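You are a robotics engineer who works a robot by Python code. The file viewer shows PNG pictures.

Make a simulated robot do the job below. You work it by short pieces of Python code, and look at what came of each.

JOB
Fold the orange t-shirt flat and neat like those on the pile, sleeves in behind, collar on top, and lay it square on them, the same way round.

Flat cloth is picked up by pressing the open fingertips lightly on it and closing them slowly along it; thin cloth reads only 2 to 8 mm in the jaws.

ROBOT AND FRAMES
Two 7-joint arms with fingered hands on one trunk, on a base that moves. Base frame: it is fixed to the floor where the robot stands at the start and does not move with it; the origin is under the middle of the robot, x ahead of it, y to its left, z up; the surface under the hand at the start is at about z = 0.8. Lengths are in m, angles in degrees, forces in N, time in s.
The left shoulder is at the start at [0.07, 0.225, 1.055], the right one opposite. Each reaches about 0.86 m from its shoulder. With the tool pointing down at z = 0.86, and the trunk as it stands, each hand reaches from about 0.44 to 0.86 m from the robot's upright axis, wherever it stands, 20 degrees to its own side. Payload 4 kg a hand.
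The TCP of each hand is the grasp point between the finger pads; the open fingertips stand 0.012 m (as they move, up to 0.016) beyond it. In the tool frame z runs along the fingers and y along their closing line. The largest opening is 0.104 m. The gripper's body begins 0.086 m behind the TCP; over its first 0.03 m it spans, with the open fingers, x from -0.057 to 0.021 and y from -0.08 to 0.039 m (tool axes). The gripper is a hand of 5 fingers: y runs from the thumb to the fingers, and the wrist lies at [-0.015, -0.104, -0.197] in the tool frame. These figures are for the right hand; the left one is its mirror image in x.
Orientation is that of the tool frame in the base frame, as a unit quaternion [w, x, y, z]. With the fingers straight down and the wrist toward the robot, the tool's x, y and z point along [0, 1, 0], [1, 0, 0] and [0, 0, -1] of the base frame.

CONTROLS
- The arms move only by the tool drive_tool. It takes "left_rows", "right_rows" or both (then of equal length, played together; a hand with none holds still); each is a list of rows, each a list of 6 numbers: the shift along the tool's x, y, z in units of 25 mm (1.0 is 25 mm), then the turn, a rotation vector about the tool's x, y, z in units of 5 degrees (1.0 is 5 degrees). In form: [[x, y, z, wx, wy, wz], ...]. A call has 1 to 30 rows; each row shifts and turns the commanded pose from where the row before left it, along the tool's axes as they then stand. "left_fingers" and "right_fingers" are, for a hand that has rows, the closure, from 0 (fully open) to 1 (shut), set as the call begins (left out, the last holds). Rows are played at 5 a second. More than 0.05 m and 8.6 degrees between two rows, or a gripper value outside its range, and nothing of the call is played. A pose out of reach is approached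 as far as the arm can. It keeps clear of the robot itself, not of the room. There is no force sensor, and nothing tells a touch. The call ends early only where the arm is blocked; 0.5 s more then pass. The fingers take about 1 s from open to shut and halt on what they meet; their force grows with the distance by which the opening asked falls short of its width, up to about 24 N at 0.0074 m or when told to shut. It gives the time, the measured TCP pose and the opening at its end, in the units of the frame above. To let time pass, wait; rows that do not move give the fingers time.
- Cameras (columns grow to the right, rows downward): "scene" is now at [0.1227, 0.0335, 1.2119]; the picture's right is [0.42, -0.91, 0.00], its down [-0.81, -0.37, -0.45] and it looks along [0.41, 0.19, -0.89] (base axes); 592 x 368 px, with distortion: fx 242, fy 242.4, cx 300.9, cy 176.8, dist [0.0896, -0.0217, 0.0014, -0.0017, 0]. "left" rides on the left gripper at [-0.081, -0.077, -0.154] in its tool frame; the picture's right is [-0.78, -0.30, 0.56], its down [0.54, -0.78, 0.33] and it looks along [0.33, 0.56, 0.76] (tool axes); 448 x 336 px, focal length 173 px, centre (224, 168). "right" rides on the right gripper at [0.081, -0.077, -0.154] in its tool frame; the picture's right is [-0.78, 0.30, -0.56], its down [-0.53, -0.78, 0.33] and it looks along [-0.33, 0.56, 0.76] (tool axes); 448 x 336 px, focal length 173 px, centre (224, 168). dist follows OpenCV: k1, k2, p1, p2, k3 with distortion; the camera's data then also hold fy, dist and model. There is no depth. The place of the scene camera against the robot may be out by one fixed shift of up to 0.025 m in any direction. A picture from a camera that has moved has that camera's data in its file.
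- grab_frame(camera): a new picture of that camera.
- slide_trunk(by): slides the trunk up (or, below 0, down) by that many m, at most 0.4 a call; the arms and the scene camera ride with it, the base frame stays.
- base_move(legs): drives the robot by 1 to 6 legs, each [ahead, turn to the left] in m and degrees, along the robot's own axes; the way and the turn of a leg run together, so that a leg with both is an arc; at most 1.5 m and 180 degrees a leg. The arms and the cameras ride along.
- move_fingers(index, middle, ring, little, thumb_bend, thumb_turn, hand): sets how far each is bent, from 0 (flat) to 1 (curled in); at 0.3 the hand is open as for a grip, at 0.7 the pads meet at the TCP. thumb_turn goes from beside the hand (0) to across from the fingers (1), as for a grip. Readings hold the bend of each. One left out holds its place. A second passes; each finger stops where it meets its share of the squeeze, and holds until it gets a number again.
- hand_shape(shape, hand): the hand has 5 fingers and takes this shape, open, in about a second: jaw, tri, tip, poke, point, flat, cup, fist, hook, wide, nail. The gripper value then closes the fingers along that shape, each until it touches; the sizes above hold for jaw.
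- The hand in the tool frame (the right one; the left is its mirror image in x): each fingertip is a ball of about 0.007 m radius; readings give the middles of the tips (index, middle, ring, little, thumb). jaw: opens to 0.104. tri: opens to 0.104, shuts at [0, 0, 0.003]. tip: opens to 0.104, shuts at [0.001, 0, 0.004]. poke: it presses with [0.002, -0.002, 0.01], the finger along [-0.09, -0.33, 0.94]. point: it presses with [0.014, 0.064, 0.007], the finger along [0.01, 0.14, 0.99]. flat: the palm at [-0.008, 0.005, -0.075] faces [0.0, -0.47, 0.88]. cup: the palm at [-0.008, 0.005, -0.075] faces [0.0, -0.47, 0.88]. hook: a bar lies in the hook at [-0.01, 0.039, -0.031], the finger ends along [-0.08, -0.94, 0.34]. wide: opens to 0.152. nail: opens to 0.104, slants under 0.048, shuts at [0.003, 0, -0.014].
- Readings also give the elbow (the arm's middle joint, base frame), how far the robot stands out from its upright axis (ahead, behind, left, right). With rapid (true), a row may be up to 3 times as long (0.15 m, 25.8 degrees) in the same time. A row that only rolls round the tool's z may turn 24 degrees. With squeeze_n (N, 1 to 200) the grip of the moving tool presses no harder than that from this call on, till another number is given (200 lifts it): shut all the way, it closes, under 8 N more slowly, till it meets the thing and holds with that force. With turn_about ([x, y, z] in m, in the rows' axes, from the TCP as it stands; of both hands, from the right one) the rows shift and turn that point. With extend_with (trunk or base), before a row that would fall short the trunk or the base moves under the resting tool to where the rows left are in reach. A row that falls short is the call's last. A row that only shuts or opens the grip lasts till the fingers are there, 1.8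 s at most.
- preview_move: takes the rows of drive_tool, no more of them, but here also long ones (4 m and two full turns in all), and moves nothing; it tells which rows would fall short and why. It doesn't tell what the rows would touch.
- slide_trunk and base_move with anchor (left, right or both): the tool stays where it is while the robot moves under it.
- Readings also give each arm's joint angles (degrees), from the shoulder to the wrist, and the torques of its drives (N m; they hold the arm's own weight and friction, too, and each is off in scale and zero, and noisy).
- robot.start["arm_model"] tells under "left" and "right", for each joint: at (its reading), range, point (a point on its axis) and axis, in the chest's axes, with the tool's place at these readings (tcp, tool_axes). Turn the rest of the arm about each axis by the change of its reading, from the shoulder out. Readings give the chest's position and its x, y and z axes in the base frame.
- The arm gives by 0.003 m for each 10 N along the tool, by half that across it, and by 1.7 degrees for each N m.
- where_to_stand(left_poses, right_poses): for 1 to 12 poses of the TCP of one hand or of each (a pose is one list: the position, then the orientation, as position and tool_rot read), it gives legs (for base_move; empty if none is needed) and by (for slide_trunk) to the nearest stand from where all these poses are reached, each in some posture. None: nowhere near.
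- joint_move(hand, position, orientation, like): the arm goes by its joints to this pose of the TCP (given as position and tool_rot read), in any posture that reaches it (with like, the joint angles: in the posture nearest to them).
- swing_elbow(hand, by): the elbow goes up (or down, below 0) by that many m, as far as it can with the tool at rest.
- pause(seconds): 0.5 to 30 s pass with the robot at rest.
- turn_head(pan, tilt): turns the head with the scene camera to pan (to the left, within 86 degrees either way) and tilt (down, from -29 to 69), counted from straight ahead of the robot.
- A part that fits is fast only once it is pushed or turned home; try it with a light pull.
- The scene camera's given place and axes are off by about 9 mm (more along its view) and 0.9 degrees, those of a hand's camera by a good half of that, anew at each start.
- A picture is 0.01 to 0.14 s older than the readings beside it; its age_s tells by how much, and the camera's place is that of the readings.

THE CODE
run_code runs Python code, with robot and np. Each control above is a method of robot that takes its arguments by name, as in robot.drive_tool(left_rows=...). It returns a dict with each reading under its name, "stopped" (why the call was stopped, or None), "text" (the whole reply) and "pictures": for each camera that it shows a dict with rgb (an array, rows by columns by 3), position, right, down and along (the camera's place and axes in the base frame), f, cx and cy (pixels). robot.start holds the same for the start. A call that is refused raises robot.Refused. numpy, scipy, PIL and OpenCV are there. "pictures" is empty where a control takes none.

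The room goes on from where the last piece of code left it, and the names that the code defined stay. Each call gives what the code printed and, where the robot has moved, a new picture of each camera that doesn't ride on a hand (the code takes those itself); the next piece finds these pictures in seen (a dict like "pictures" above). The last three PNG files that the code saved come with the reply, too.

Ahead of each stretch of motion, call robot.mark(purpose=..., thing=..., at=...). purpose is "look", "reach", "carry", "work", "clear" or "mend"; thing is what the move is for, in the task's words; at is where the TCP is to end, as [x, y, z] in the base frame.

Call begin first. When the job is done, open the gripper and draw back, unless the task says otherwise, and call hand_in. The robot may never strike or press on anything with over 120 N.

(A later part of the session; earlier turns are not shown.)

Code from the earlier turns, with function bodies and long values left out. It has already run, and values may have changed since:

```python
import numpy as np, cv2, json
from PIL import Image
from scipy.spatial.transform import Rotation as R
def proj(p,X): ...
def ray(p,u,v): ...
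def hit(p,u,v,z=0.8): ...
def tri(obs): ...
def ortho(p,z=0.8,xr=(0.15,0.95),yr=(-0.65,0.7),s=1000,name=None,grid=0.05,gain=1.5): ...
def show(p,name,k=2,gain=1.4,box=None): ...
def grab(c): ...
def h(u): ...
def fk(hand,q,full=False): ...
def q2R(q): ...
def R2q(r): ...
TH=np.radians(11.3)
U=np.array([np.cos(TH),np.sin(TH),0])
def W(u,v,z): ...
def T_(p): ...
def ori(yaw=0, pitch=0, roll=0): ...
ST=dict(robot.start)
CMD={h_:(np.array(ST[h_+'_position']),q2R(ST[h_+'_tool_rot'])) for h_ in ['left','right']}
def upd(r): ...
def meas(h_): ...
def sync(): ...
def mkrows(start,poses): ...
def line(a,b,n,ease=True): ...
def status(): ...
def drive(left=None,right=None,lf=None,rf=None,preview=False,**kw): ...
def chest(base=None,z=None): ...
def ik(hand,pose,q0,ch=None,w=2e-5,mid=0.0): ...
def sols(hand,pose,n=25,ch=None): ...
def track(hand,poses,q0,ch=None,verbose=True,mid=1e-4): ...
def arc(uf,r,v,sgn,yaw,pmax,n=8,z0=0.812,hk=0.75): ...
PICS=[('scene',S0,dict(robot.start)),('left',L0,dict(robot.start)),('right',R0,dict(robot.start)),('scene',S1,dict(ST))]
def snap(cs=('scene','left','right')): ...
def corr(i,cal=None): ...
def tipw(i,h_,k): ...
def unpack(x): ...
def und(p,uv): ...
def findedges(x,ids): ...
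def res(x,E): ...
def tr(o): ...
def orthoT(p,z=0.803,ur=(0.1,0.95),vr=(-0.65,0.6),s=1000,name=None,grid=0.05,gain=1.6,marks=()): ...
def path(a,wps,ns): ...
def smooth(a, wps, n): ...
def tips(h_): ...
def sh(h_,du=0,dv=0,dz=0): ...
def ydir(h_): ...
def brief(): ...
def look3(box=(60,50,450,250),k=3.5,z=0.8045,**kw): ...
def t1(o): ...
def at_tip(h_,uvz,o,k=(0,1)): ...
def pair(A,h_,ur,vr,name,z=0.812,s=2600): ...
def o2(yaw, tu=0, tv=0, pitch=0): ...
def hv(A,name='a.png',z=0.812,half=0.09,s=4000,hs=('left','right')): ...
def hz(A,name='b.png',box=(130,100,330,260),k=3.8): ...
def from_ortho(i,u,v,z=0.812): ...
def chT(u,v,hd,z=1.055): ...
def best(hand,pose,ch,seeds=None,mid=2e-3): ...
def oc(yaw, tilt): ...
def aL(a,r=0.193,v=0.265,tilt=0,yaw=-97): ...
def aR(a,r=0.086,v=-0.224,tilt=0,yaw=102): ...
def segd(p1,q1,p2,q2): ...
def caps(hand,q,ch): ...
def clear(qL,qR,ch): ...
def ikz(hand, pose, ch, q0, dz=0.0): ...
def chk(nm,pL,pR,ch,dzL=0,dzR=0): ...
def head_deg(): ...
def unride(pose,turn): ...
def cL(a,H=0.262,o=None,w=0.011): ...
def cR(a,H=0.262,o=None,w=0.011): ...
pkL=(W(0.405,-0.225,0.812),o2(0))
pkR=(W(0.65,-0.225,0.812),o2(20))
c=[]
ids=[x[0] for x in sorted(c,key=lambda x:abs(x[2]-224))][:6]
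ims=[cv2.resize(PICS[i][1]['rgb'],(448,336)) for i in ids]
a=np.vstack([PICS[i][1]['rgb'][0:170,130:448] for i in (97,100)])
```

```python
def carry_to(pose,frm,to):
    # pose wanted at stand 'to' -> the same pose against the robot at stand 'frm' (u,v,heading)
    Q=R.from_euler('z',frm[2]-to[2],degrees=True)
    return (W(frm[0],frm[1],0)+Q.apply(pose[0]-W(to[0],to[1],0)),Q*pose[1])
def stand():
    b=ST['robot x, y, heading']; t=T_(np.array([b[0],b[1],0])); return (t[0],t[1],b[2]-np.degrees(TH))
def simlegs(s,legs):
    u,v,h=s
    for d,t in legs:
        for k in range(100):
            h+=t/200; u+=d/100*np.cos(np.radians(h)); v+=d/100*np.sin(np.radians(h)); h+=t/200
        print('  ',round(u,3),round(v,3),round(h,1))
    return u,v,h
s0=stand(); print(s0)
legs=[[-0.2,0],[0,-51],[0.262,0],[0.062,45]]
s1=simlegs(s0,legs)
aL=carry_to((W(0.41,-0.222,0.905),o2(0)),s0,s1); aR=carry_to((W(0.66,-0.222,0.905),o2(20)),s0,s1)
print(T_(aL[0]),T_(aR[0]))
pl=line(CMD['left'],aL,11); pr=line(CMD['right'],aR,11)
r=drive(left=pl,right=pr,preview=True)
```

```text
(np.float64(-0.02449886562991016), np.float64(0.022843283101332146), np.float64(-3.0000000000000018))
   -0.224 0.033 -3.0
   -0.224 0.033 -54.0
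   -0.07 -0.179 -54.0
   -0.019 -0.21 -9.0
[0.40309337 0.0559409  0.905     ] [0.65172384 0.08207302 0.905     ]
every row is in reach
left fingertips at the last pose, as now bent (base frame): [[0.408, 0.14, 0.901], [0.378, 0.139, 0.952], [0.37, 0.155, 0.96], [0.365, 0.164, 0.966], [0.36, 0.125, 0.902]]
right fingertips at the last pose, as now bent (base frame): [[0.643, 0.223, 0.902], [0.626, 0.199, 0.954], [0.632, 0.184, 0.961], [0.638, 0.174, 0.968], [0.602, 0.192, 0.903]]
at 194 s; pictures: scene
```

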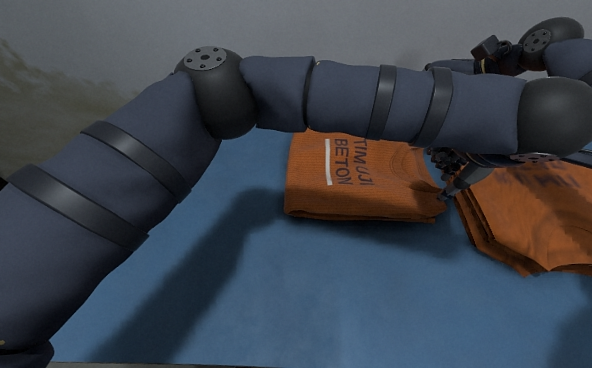

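```python
robot.mark(purpose='reach',thing='orange t-shirt',at=list(map(float,pkL[0])))
r=drive(left=pl,right=pr,lf=0.5,rf=0.5)
A0=snap()
r=upd(robot.slide_trunk(by=0.145)); sync()
status()
A=snap()
show(A0['scene'],'a.png',k=2.6,gain=1.9)
Image.fromarray(np.hstack([np.clip(A[c]['rgb']*1.9,0,255).astype(np.uint8) for c in ['left','right']])).resize((1568,588),Image.LANCZOS).save('b.png')
orthoT(corr(A['left']['id']),z=0.82,ur=(0.25,0.75),vr=(-0.65,0.15),s=1800,name='c.png',gain=2.0)
```

```text
{'scene': 153, 'left': 154, 'right': 155}
left uvz [0.4034 0.055  1.0486] err mm [0. 0. 0.] rot err 0.0 gap 0.0499 bend [0.5, 0.93, 0.95, 0.96, 0.52, 1.0]
    q [100.2, 27.5, -89.5, 130.5, 65.7, -101.5, 108.8] tq [10.95, -0.23, 5.82, -3.06, -0.33, -0.34, -0.1]
right uvz [0.6522 0.0822 1.0489] err mm [0. 0. 0.] rot err 0.0 gap 0.0506 bend [0.5, 0.93, 0.95, 0.96, 0.52, 1.0]
    q [94.7, 2.0, -89.1, 58.8, 74.4, -61.1, 32.6] tq [20.79, 1.02, 5.31, -0.91, -0.21, 0.47, -0.03]
clock 198.6 stopped None base [-0.0285, 0.0176, 8.3] chest z 1.1993
{'scene': 156, 'left': 157, 'right': 158}
at 199 s; pictures: scene, a.png, b.png, c.png
```

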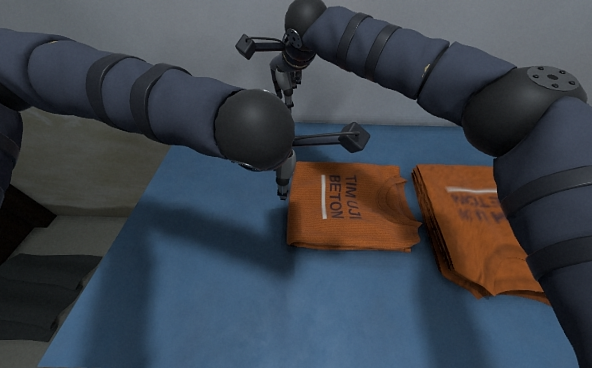

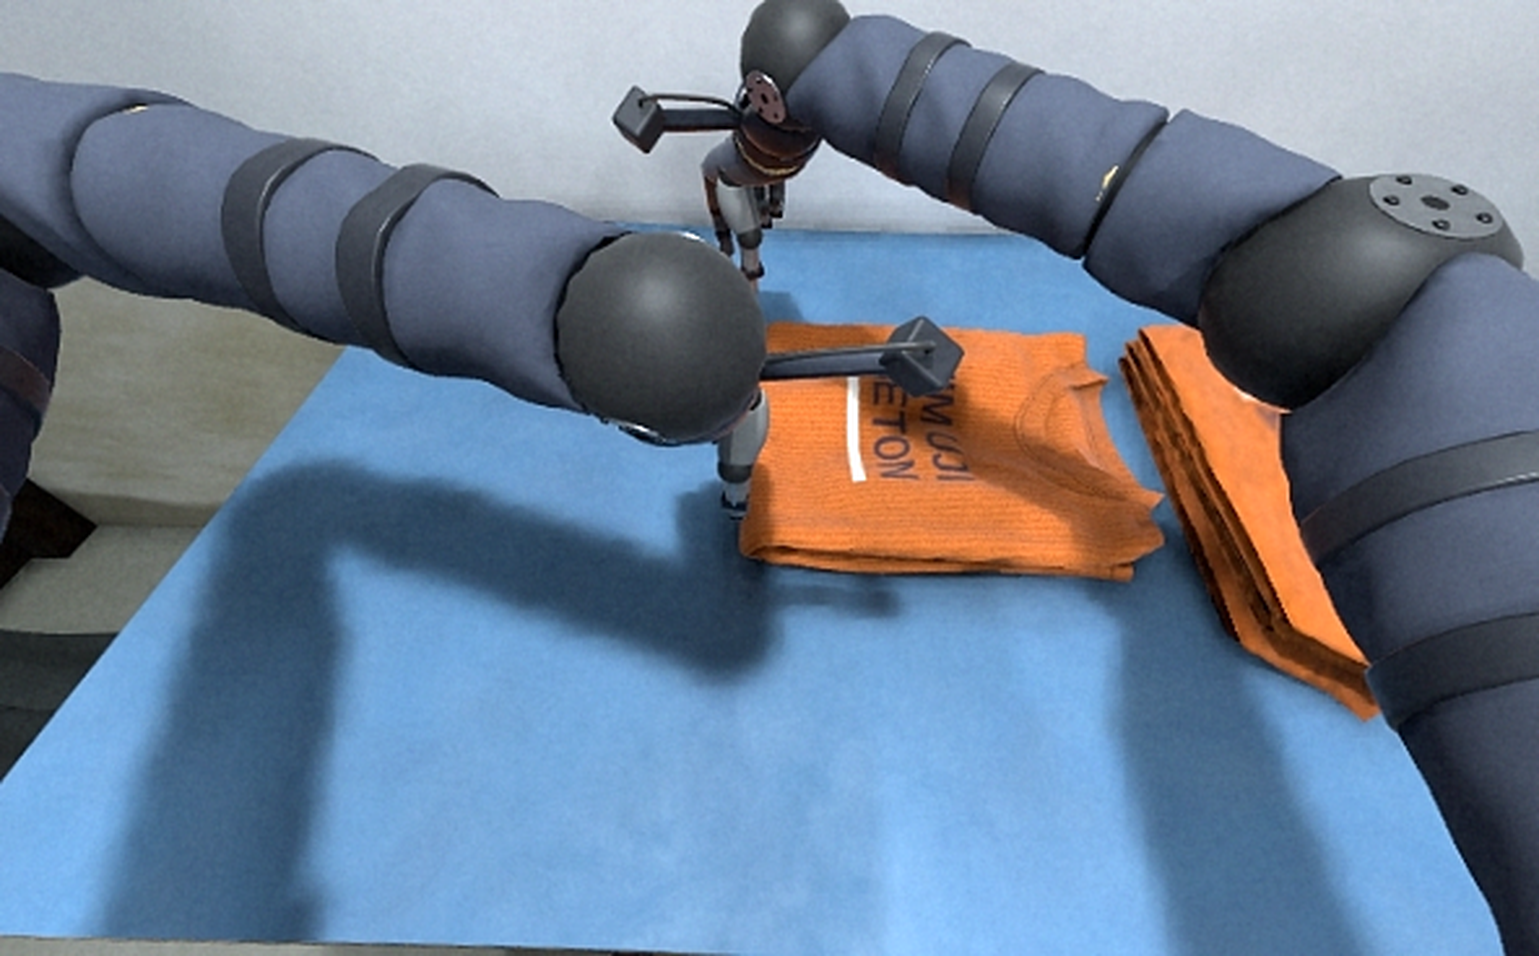

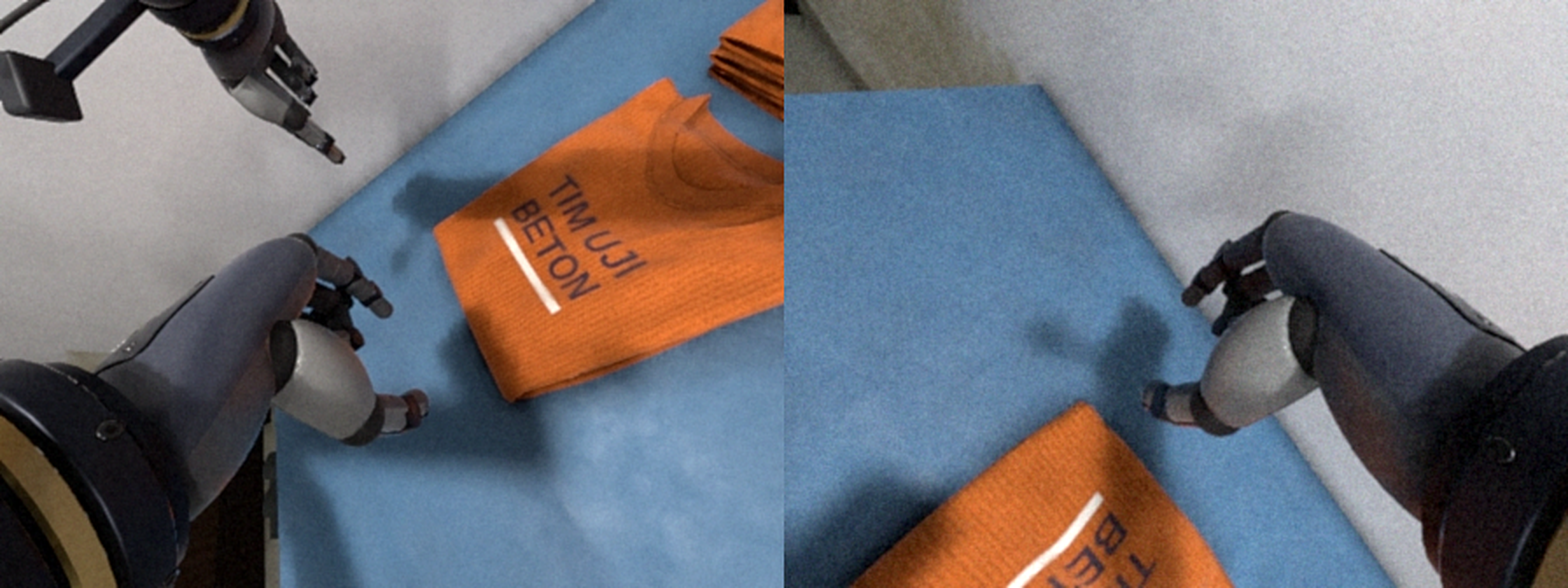

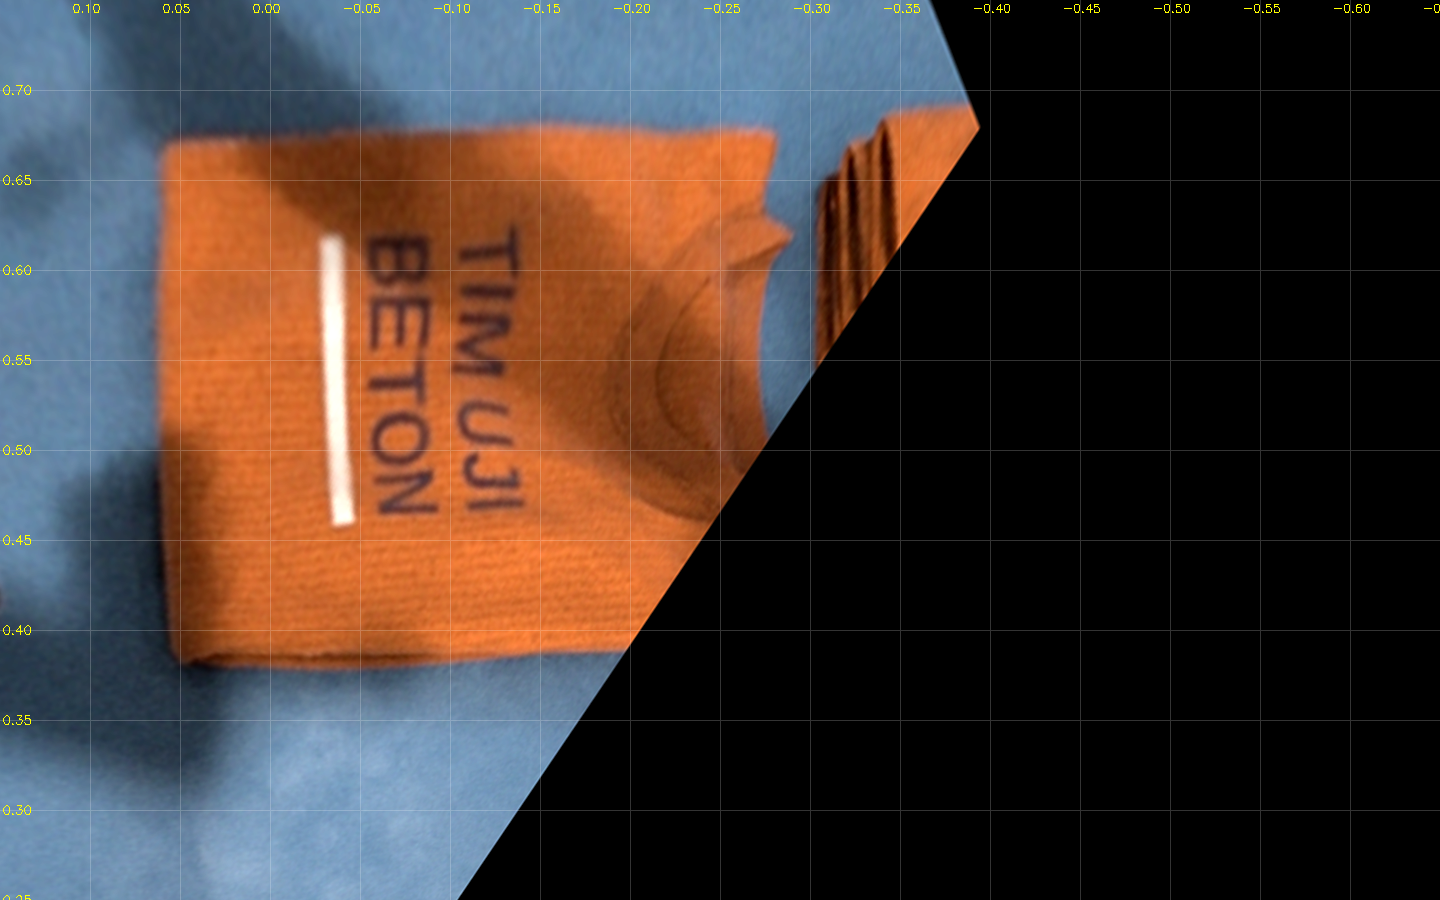

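```python
robot.mark(purpose='reach',thing='orange t-shirt',at=list(map(float,pkL[0])))
r=upd(robot.base_move(legs=legs)); sync()
print(r['stopped'],stand()); status()
A=snap()
show(A['scene'],'a.png',k=2.6,gain=1.9)
Image.fromarray(np.hstack([np.clip(A[c]['rgb']*1.9,0,255).astype(np.uint8) for c in ['left','right']])).resize((1568,588),Image.LANCZOS).save('b.png')
orthoT(corr(A['left']['id']),z=0.82,ur=(0.25,0.75),vr=(-0.65,0.15),s=1800,name='c.png',gain=2.0)
```

```text
None (np.float64(-0.006201121911288639), np.float64(-0.20404030505525456), np.float64(-8.600000000000001))
left uvz [ 0.4178 -0.2141  1.0497] err mm [0. 0. 0.] rot err 0.0 gap 0.0499 bend [0.5, 0.93, 0.95, 0.96, 0.52, 1.0]
    q [100.2, 27.5, -89.3, 130.5, 65.7, -101.6, 108.8] tq [10.51, 0.04, 5.51, -3.25, -0.4, -0.25, -0.06]
right uvz [ 0.6679 -0.2105  1.0505] err mm [0. 0. 0.] rot err 0.0 gap 0.0506 bend [0.5, 0.93, 0.95, 0.96, 0.52, 1.0]
    q [94.6, 2.1, -88.7, 58.8, 74.5, -61.2, 31.9] tq [20.04, 1.22, 5.33, -0.59, -0.31, 0.68, 0.08]
clock 206.1 stopped None base [0.0339, -0.2013, 2.7] chest z 1.1994
{'scene': 159, 'left': 160, 'right': 161}
at 206 s; pictures: scene, a.png, b.png, c.png
```

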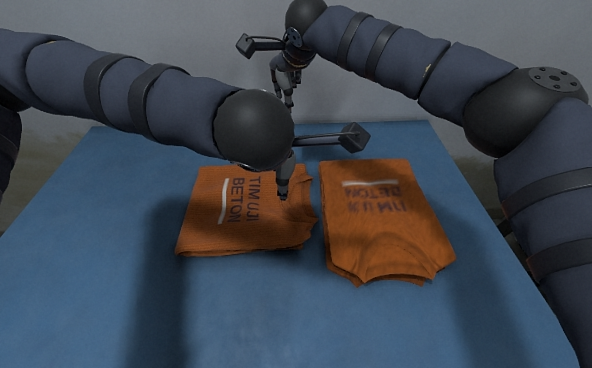

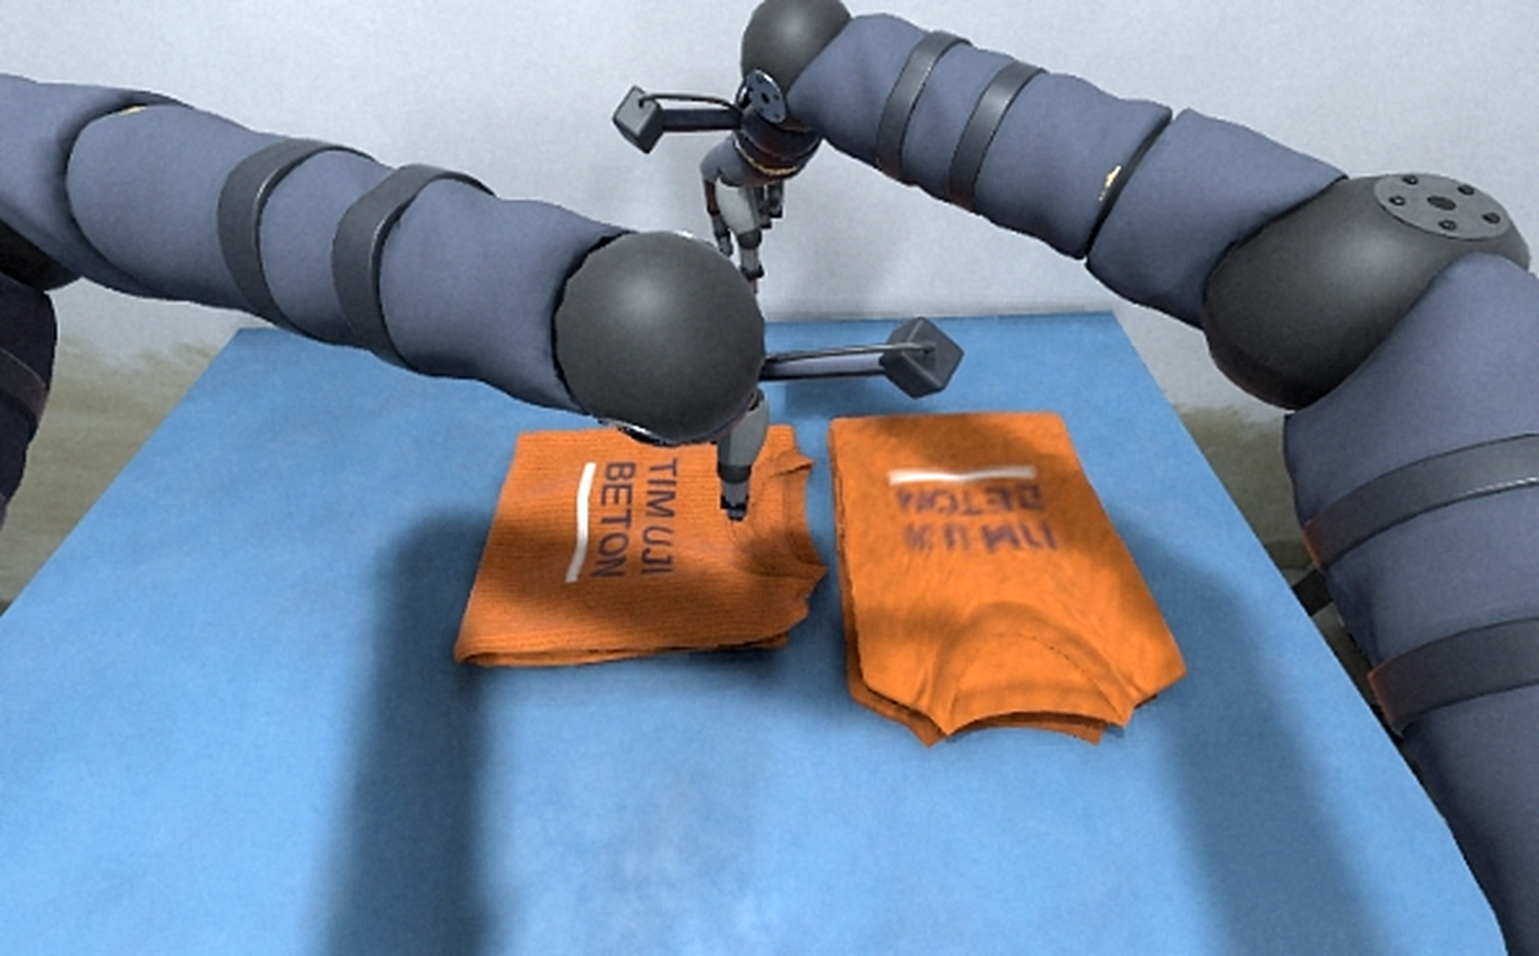

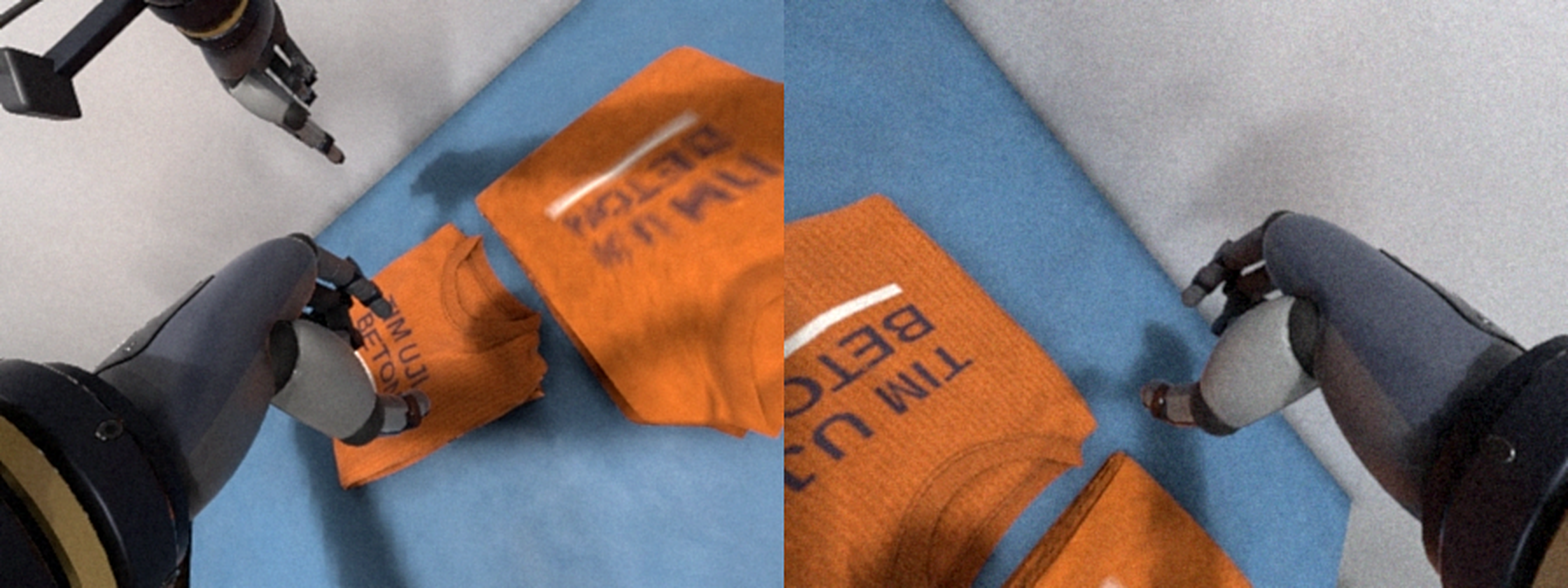

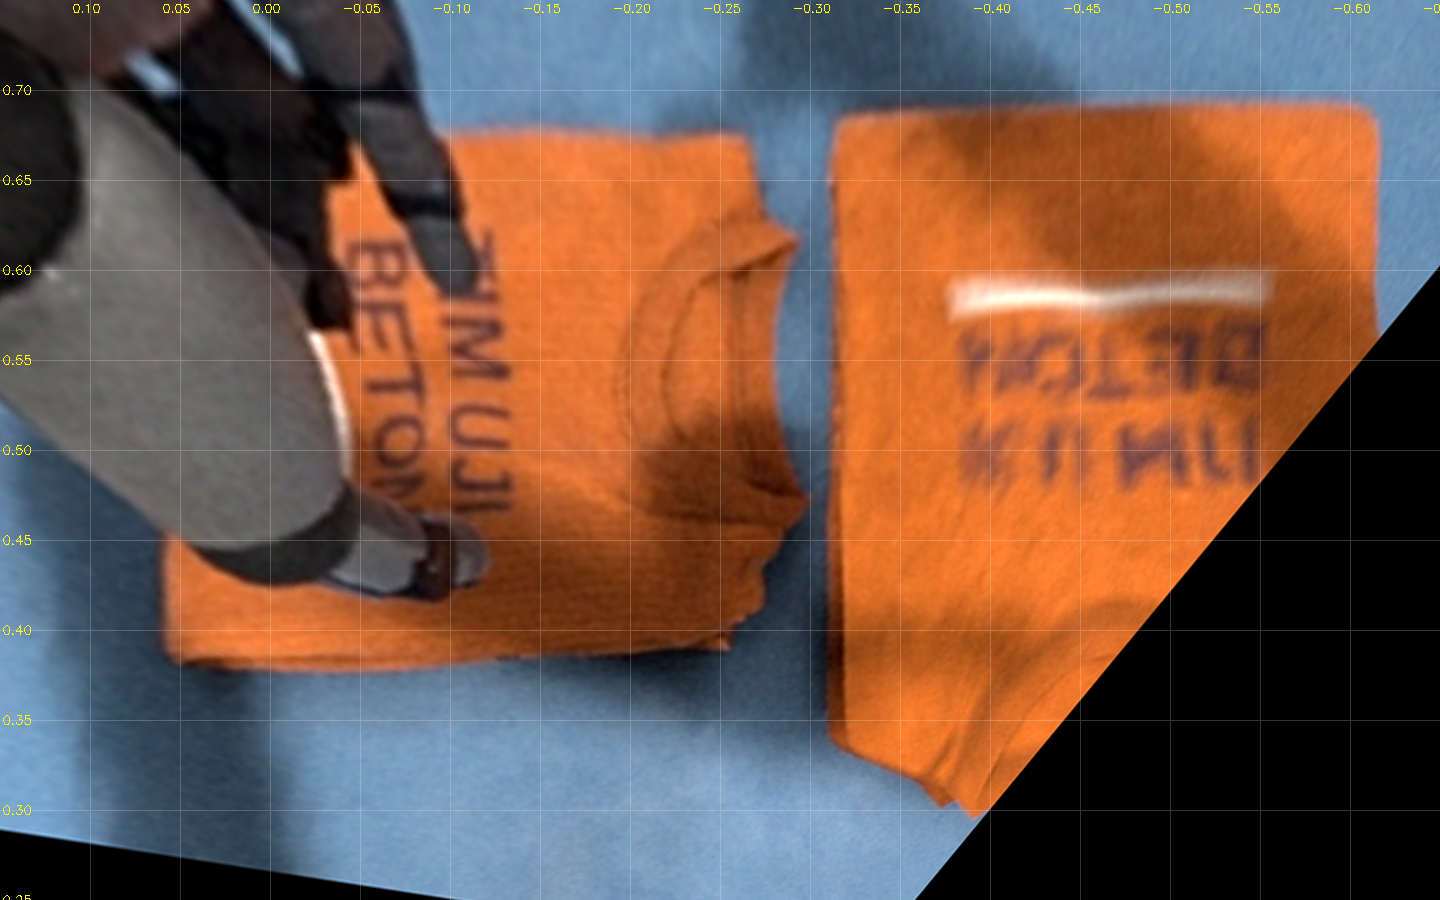

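```python
ims=[orthoT(corr(i),z=0.854,ur=(0.25,0.72),vr=(-0.65,-0.25),s=1300,gain=2.0) for i in (159,160,161)]
Image.fromarray(np.hstack(ims)).save('a.png')
def crop(i,P,half=28,k=8,gain=2.3):
    p=corr(i); u_,v_=np.ravel(proj(p,P))[:2]; x0,y0=int(u_-half),int(v_-half)
    a=np.zeros((2*half,2*half,3),np.uint8); src=p['rgb'][max(y0,0):y0+2*half,max(x0,0):x0+2*half]
    a[max(-y0,0):max(-y0,0)+src.shape[0],max(-x0,0):max(-x0,0)+src.shape[1]]=src
    im=np.array(Image.fromarray(np.clip(a*gain,0,255).astype(np.uint8)).resize((2*half*k,2*half*k),Image.LANCZOS))
    cv2.putText(im,f'{i} x0={x0} y0={y0} k={k}',(4,14),0,0.45,(255,255,0),1)
    return im
r1=np.hstack([crop(i,W(0.41,-0.25,0.815)) for i in (153,159,160)])
r2=np.hstack([crop(i,W(0.41,-0.25,0.815)) for i in (156,151,150)])
Image.fromarray(np.vstack([r1,r2])).save('b.png')
r1=np.hstack([crop(i,W(0.66,-0.25,0.825)) for i in (153,159,160)])
r2=np.hstack([crop(i,W(0.66,-0.25,0.825)) for i in (161,157,151)])
Image.fromarray(np.vstack([r1,r2])).save('c.png')
```

```text
at 206 s; pictures: a.png, b.png, c.png
```

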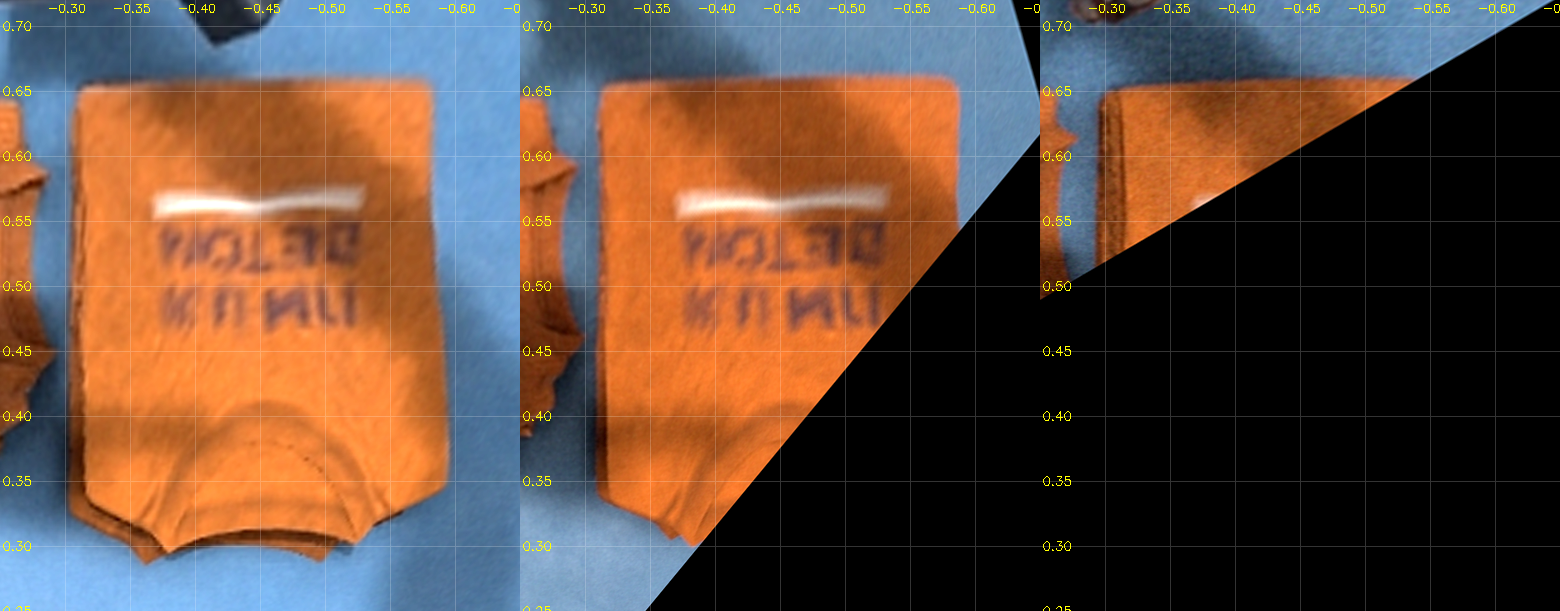

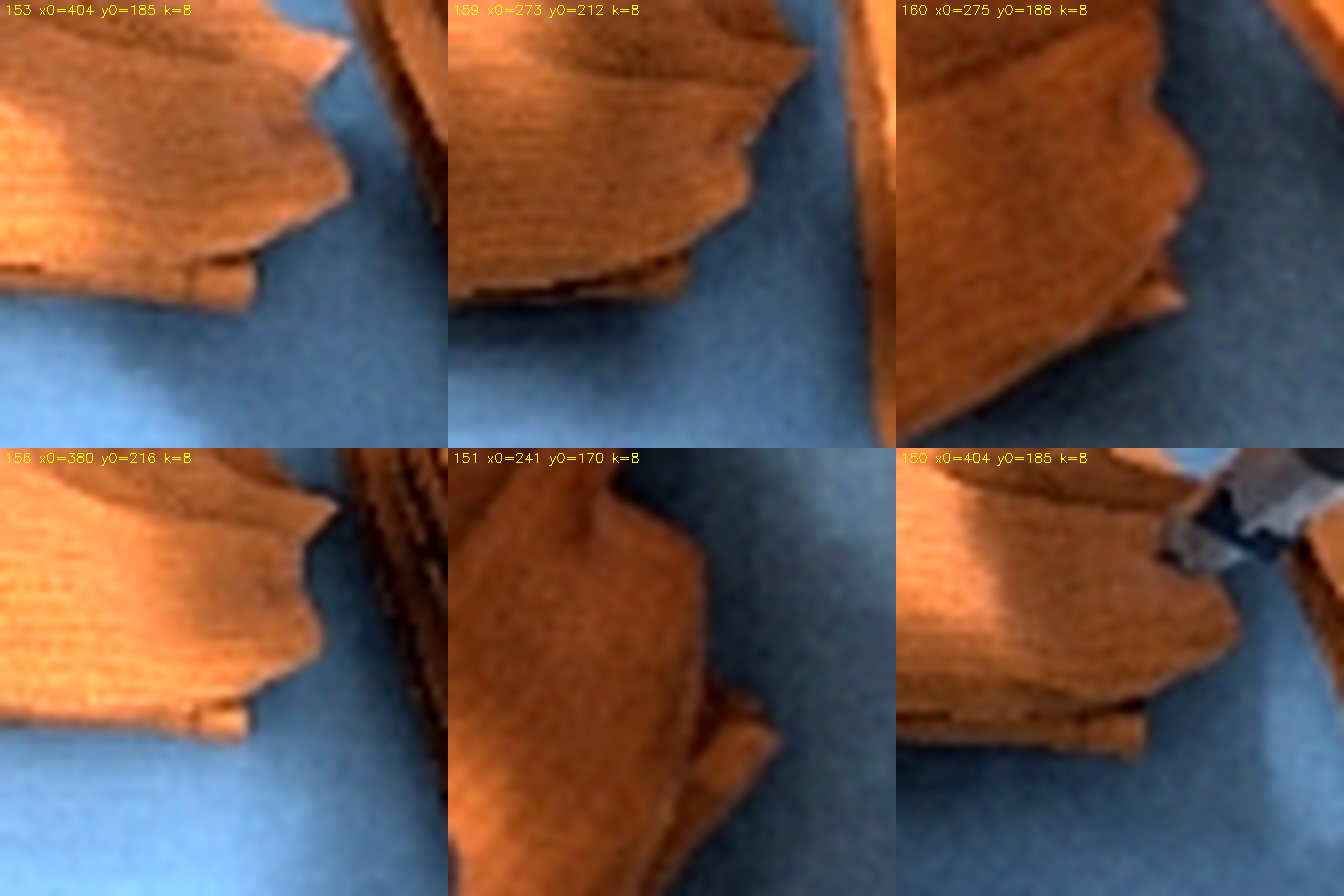

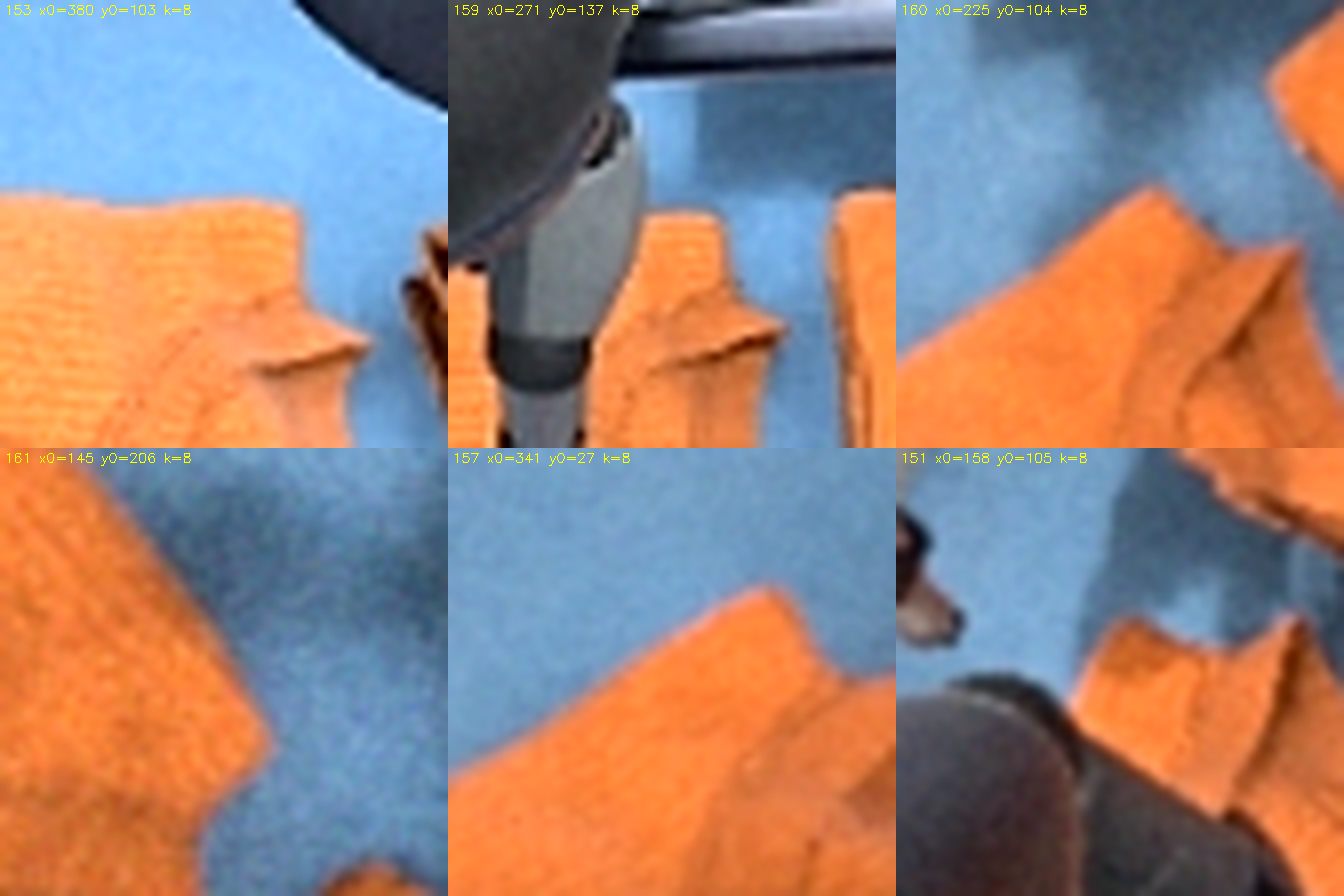

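```python
def px(i,x0,y0,X,Y,k=8): return (i,x0+X/k-0.5,y0+Y/k-0.5)
print('far shoulder',t1([px(153,380,103,298,210),px(159,271,137,720-448,216),px(160,225,104,1155-896,188),px(161,145,206,272,748-448),px(157,341,27,775-448,588-448)]))
print('far collar tip',t1([px(153,380,103,370,346),px(159,271,137,786-448,326),px(160,225,104,1298-896,246),px(151,158,105,1298-896,617-448)]))
print('near hem',t1([px(153,404,185,250,308),px(159,273,212,684-448,294),px(160,275,188,1186-896,300),px(151,241,170,780-448,740-448),px(156,380,216,246,740-448)]))
print('near shoulder',t1([px(153,404,185,350,190),px(159,273,212,750-448,200),px(160,275,188,1198-896,180),px(151,241,170,704-448,555-448),px(156,380,216,322,650-448)]))
print('near collar tip',t1([px(153,404,185,350,42),px(159,273,212,812-448,52),px(156,380,216,340,505-448)]))
ims=[orthoT(corr(i),z=0.805,ur=(0.6,0.72),vr=(-0.32,-0.15),s=3000,grid=0.02,gain=2.2) for i in (146,161,152)]
Image.fromarray(np.hstack(ims)).save('a.png')
```

```text
far shoulder (array([ 0.6522, -0.2655,  0.8431]), array([0.0016, 0.0004, 0.0012, 0.0009, 0.0009]))
far collar tip (array([ 0.6234, -0.2918,  0.8111]), array([0.0001, 0.0012, 0.0015, 0.0007]))
near hem (array([ 0.3917, -0.2521,  0.8091]), array([0.0008, 0.0013, 0.0021, 0.0012, 0.0014]))
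near shoulder (array([ 0.4121, -0.2721,  0.8323]), array([0.002 , 0.0009, 0.0018, 0.001 , 0.0015]))
near collar tip (array([ 0.4725, -0.2963,  0.8189]), array([0.0006, 0.001 , 0.0006]))
at 206 s; pictures: a.png
```

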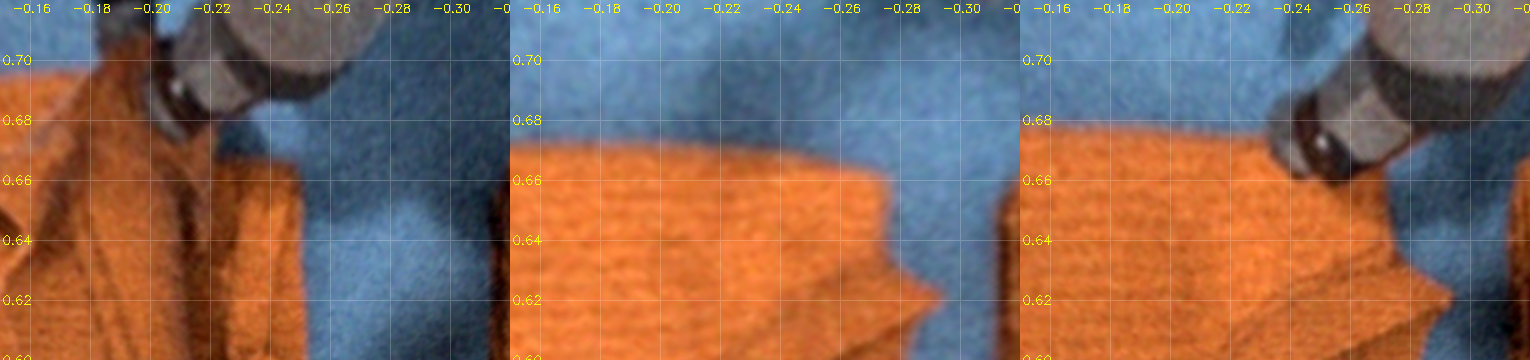

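```python
import linecache
ks=[k for k in linecache.cache if not k.startswith('/')]
print(len(ks),ks[-5:])
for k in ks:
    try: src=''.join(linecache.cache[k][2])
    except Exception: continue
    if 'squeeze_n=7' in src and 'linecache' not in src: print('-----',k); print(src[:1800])
```

```text
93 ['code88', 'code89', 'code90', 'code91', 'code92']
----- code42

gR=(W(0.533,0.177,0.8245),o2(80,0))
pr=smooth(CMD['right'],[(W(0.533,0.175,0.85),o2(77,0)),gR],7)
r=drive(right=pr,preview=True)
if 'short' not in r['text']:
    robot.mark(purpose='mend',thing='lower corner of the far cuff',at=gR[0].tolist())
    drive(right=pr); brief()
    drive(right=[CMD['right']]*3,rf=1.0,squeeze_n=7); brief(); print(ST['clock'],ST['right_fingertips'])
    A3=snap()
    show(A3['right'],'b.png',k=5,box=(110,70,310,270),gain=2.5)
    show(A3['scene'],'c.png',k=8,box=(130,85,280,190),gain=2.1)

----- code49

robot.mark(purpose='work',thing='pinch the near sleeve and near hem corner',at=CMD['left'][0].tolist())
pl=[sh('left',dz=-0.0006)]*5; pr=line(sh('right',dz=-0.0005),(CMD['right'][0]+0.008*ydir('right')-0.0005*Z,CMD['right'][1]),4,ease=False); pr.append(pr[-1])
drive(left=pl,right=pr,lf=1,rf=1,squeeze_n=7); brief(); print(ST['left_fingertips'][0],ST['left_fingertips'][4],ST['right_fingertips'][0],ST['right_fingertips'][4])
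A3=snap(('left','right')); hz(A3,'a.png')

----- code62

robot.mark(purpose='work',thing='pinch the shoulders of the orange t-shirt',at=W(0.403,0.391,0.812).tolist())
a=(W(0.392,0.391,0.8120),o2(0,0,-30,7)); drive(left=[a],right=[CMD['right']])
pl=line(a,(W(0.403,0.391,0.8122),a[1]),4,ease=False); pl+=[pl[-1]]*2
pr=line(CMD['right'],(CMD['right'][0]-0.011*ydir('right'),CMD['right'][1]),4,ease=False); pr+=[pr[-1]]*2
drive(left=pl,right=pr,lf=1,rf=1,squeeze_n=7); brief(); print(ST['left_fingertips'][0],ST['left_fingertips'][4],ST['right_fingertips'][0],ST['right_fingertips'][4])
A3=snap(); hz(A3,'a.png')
at 206 s; pictures: none, as the robot has not moved
```

```python
def pinch_pose(h_,o,s,inner_uv,z_out):
    # left: thumb is the outer tip; right: index is the outer tip
    ti=np.array([0,s,0.0038]); tt=np.array([0,-s,0.0032])
    inner,outer=(ti,tt) if h_=='left' else (tt,ti)
    p=W(inner_uv[0],inner_uv[1],0)-o.apply(inner); p[2]=z_out-o.apply(outer)[2]
    return (p,o)
def tipsat(pose,s): return [T_(pose[0]+pose[1].apply(t)).round(4) for t in ([0,s,0.0038],[0,-s,0.0032])]
iL=(0.435,-0.221); iR=(0.622,-0.220)
gL0=pinch_pose('left',o2(0,13),0.030,iL,0.8068); gR0=pinch_pose('right',o2(10,-13),0.030,iR,0.8068)
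gL2=pinch_pose('left',o2(0,22),0.0085,iL,0.808); gR2=pinch_pose('right',o2(10,-22),0.0085,iR,0.808)
print(tipsat(gL0,.03),tipsat(gR0,.03)); print(tipsat(gL2,.0085),tipsat(gR2,.0085)); print(T_(gL2[0]),T_(gR2[0]))
def both(c,z,ang,d=0.201,tv=0,ti=22,yl=0,yr=10):
    # both pinches about their middle c=(u,v), the pair turned by ang
    Q=R.from_euler('z',ang,degrees=True); e=Q.apply(U)
    return (W(c[0],c[1],z)-e*d/2,Q*o2(yl,ti,tv)),(W(c[0],c[1],z)+e*d/2,Q*o2(yr,-ti,tv))
seq=[('g0',gL0,gR0),('g2',gL2,gR2)]+[(n,)+both(*a,**k) for n,a,k in [
 ('lift',((0.528,-0.17),1.0,0),{}),('hang',((0.535,-0.16),1.16,-8),{}),('mid',((0.56,-0.30),1.21,-45),{}),
 ('far',((0.64,-0.451),1.19,-90),dict(tv=10,yl=4,yr=14)),('half',((0.5,-0.451),1.02,-90),dict(tv=10,yl=4,yr=14)),('end',((0.375,-0.451),0.88,-90),dict(yl=4,yr=14))]]
for n,a,b in seq: chk(n,a,b,chest())
r=drive(left=[s[1] for s in seq],right=[s[2] for s in seq],preview=True)
```

```text
[array([ 0.435 , -0.221 ,  0.8197]), array([ 0.3764, -0.221 ,  0.8068])] [array([ 0.6794, -0.2096,  0.8068]), array([ 0.622 , -0.22  ,  0.8207])]
[array([ 0.435 , -0.221 ,  0.8138]), array([ 0.419, -0.221,  0.808])] [array([ 0.6373, -0.217 ,  0.808 ]), array([ 0.622 , -0.22  ,  0.8148])]
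[ 0.42569543 -0.221       0.81415114] [ 0.63096007 -0.21852399  0.81465908]
g0                     L [  72.   18. -120.  122.   14. -101.  126.] 0.0  R [ 75. -10. -99.  34.  76. -52.  32.] 0.0  clear 0.119
g2                     L [  70.   17. -122.  119.    4. -105.  126.] 0.0  R [  75.  -14. -100.   23.   87.  -59.   22.] 0.0  clear 0.126
lift                   L [  94.   27. -107.  141.   32. -112.  119.] 0.013  R [ 92. -16. -89.  31.  86. -77.  29.] 0.0  clear 0.069
hang                   L [ 111.   44.  -81.  141.   61. -100.   93.] 0.013  R [108. -20. -90.  19.  97. -87.  31.] 0.011  clear 0.052
mid                    L [108.  48. -79. 123.  72. -60.  50.] 0.0  R [ 110.    6.  -82.   40.   83. -101.   61.] 0.0  clear 0.141
far                    L [102.  18. -86.  60. 130. -51. -49.] 0.0  R [110.  30. -89.  58.  79. -96.  96.] 0.0  clear 0.141
half                   L [ 86.  32. -92. 103.  91. -27. -15.] 0.0  R [ 94.  57. -90. 108.  70. -89. 122.] 0.0  clear 0.141
end                    L [  73.   31. -105.  113.   43.  -18.   29.] 0.0  R [ 70.  67. -86. 124.  59. -87. 128.] 0.0  clear 0.141
left hand would fall short: row 4, 5 (row 4: joint 4 at its end (1 is at the shoulder); short by 0.163 m and 8.0 degrees; another posture of the arm reaches the last pose; with extend_with the robot looks for a place from which the rows are in reach)
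right hand would fall short: row 4 (row 4: the arm would meet the robot's body; short by 0.069 m and 3.0 degrees; another posture of the arm reaches the last pose; with extend_with the robot looks for a place from which the rows are in reach)
left fingertips at the last pose, as now bent (base frame): [[0.445, -0.3, 0.888], [0.441, -0.246, 0.922], [0.455, -0.236, 0.927], [0.465, -0.23, 0.932], [0.429, -0.241, 0.865]]
right fingertips at the last pose, as now bent (base frame): [[0.489, -0.493, 0.865], [0.47, -0.486, 0.925], [0.454, -0.492, 0.932], [0.444, -0.498, 0.937], [0.462, -0.438, 0.89]]
at 206 s; pictures: scene
```

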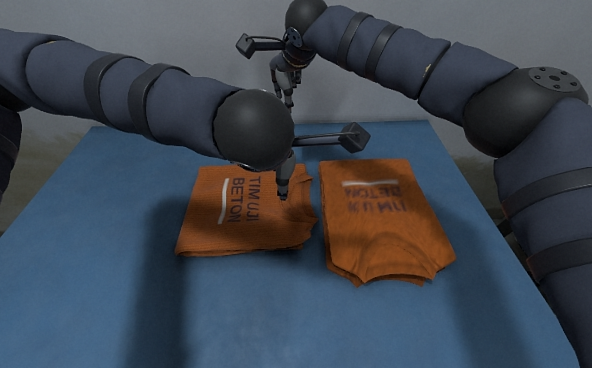

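```python
gL2=pinch_pose('left',o2(0,19),0.0085,iL,0.808); gR2=pinch_pose('right',o2(10,-18),0.0085,iR,0.808)
D=0.205
seq=[('g0',gL0,gR0),('g2',gL2,gR2)]+[(n,)+both(*a,d=D,**k) for n,a,k in [
 ('l0',((0.528,-0.212),0.87,0),dict(ti=14)),
 ('l1',((0.53,-0.20),0.96,-3),dict(ti=9)),('l2',((0.535,-0.195),1.08,-12),dict(ti=6)),('hang',((0.54,-0.215),1.18,-26),dict(ti=8)),('mid',((0.57,-0.32),1.205,-55),dict(ti=12)),
 ('far',((0.64,-0.451),1.19,-90),dict(tv=8,ti=14,yl=4,yr=14)),('half',((0.5,-0.451),1.02,-90),dict(tv=10,ti=14,yl=4,yr=14)),('end',((0.375,-0.451),0.88,-90),dict(ti=14,yl=4,yr=14))]]
for n,a,b in seq: chk(n,a,b,chest())
r=drive(left=[s[1] for s in seq],right=[s[2] for s in seq],preview=True)
```

```text
g0                     L [  72.   18. -120.  122.   14. -101.  126.] 0.0  R [ 75. -10. -99.  34.  76. -52.  32.] 0.0  clear 0.119
g2                     L [  70.   18. -121.  119.    7. -103.  125.] 0.0  R [ 76.  -9. -99.  36.  79. -56.  32.] 0.0  clear 0.132
l0                     L [  76.   23. -113.  128.   18. -103.  120.] 0.0  R [ 80.  -3. -96.  50.  73. -60.  41.] 0.0  clear 0.116
l1                     L [  85.   31.  -99.  136.   35. -102.  109.] 0.0  R [ 88.  -0. -92.  60.  68. -67.  50.] 0.0  clear 0.1
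l2                     L [ 96.  41. -81. 137.  60. -96.  89.] 0.0  R [ 97.   0. -85.  62.  69. -80.  57.] 0.0  clear 0.101
hang                   L [109.  47. -75. 129.  77. -86.  66.] 0.0  R [106.   0. -80.  55.  72. -93.  61.] 0.0  clear 0.117
mid                    L [109.  43. -82. 109.  91. -60.  26.] 0.0  R [ 109.   12.  -82.   54.   74. -103.   75.] 0.0  clear 0.142
far                    L [103.  14. -85.  54. 124. -60. -44.] 0.0  R [ 109.   26.  -88.   57.   71. -101.   96.] 0.0  clear 0.145
half                   L [ 89.  29. -91. 102.  86. -37.  -8.] 0.0  R [ 93.  54. -90. 110.  64. -96. 124.] 0.0  clear 0.145
end                    L [  76.   28. -103.  113.   53.  -27.   23.] 0.0  R [ 72.  63. -90. 125.  54. -95. 132.] 0.0  clear 0.145
every row is in reach
left fingertips at the last pose, as now bent (base frame): [[0.445, -0.299, 0.884], [0.442, -0.25, 0.924], [0.456, -0.241, 0.931], [0.466, -0.235, 0.936], [0.428, -0.237, 0.869]]
right fingertips at the last pose, as now bent (base frame): [[0.49, -0.497, 0.869], [0.469, -0.482, 0.927], [0.453, -0.486, 0.934], [0.443, -0.492, 0.94], [0.462, -0.439, 0.885]]
at 206 s; pictures: scene
```

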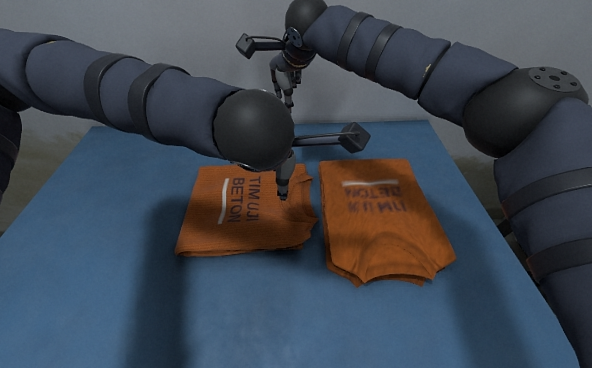

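```python
up=lambda p,dz,du=0,dv=0:(p[0]+W(du,dv,dz),p[1])
pl=line(CMD['left'],up(gL0,0.03),12); pr=line(CMD['right'],up(gR0,0.03),12)
r=drive(left=pl,right=pr,preview=True)
if 'short' not in r['text']:
    robot.mark(purpose='reach',thing='collar-end corners of the folded orange t-shirt',at=gL0[0].tolist())
    drive(left=pl,right=pr,lf=0.555,rf=0.555); status(); print(tips('left').round(4),tips('right').round(4))
    A=snap(); hv(A,'a.png',z=0.81); hz(A,'b.png')
    show(A['scene'],'c.png',k=6,gain=2.0,box=(170,120,400,290))
```

```text
every row is in reach
left fingertips at the last pose, as now bent (base frame): [[0.473, -0.13, 0.85], [0.425, -0.131, 0.891], [0.417, -0.116, 0.898], [0.412, -0.106, 0.904], [0.41, -0.143, 0.836]]
right fingertips at the last pose, as now bent (base frame): [[0.71, -0.071, 0.836], [0.692, -0.09, 0.894], [0.696, -0.106, 0.901], [0.701, -0.116, 0.908], [0.65, -0.095, 0.852]]
left uvz [ 0.4052 -0.221   0.8461] err mm [ 0.2  0.  -0.6] rot err 0.33 gap 0.0468 bend [0.51, 0.93, 0.95, 0.96, 0.52, 1.0]
    q [79.0, 16.9, -120.5, 126.3, 20.8, -101.9, 128.7] tq [10.39, 0.09, 4.75, -0.05, -0.37, -0.6, -0.03]
right uvz [ 0.6518 -0.2153  0.8464] err mm [ 0.3 -0.5 -0.7] rot err 0.06 gap 0.0466 bend [0.52, 0.93, 0.95, 0.96, 0.52, 1.0]
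    q [77.2, -7.4, -94.6, 39.0, 72.3, -56.6, 34.4] tq [20.58, -0.87, 3.35, 0.0, -0.18, 0.42, 0.05]
clock 209.3 stopped None base [0.0339, -0.2013, 2.7] chest z 1.1991
[[ 0.4347 -0.2214  0.8488]
 [ 0.3904 -0.2116  0.891 ]
 [ 0.3868 -0.1953  0.898 ]
 [ 0.384  -0.1847  0.9036]
 [ 0.3754 -0.2207  0.8366]] [[ 0.6801 -0.2108  0.836 ]
 [ 0.6606 -0.2257  0.8929]
 [ 0.6615 -0.241   0.9   ]
 [ 0.6642 -0.2516  0.9067]
 [ 0.6209 -0.2208  0.8498]]
{'scene': 162, 'left': 163, 'right': 164}
at 209 s; pictures: scene, a.png, b.png, c.png
```

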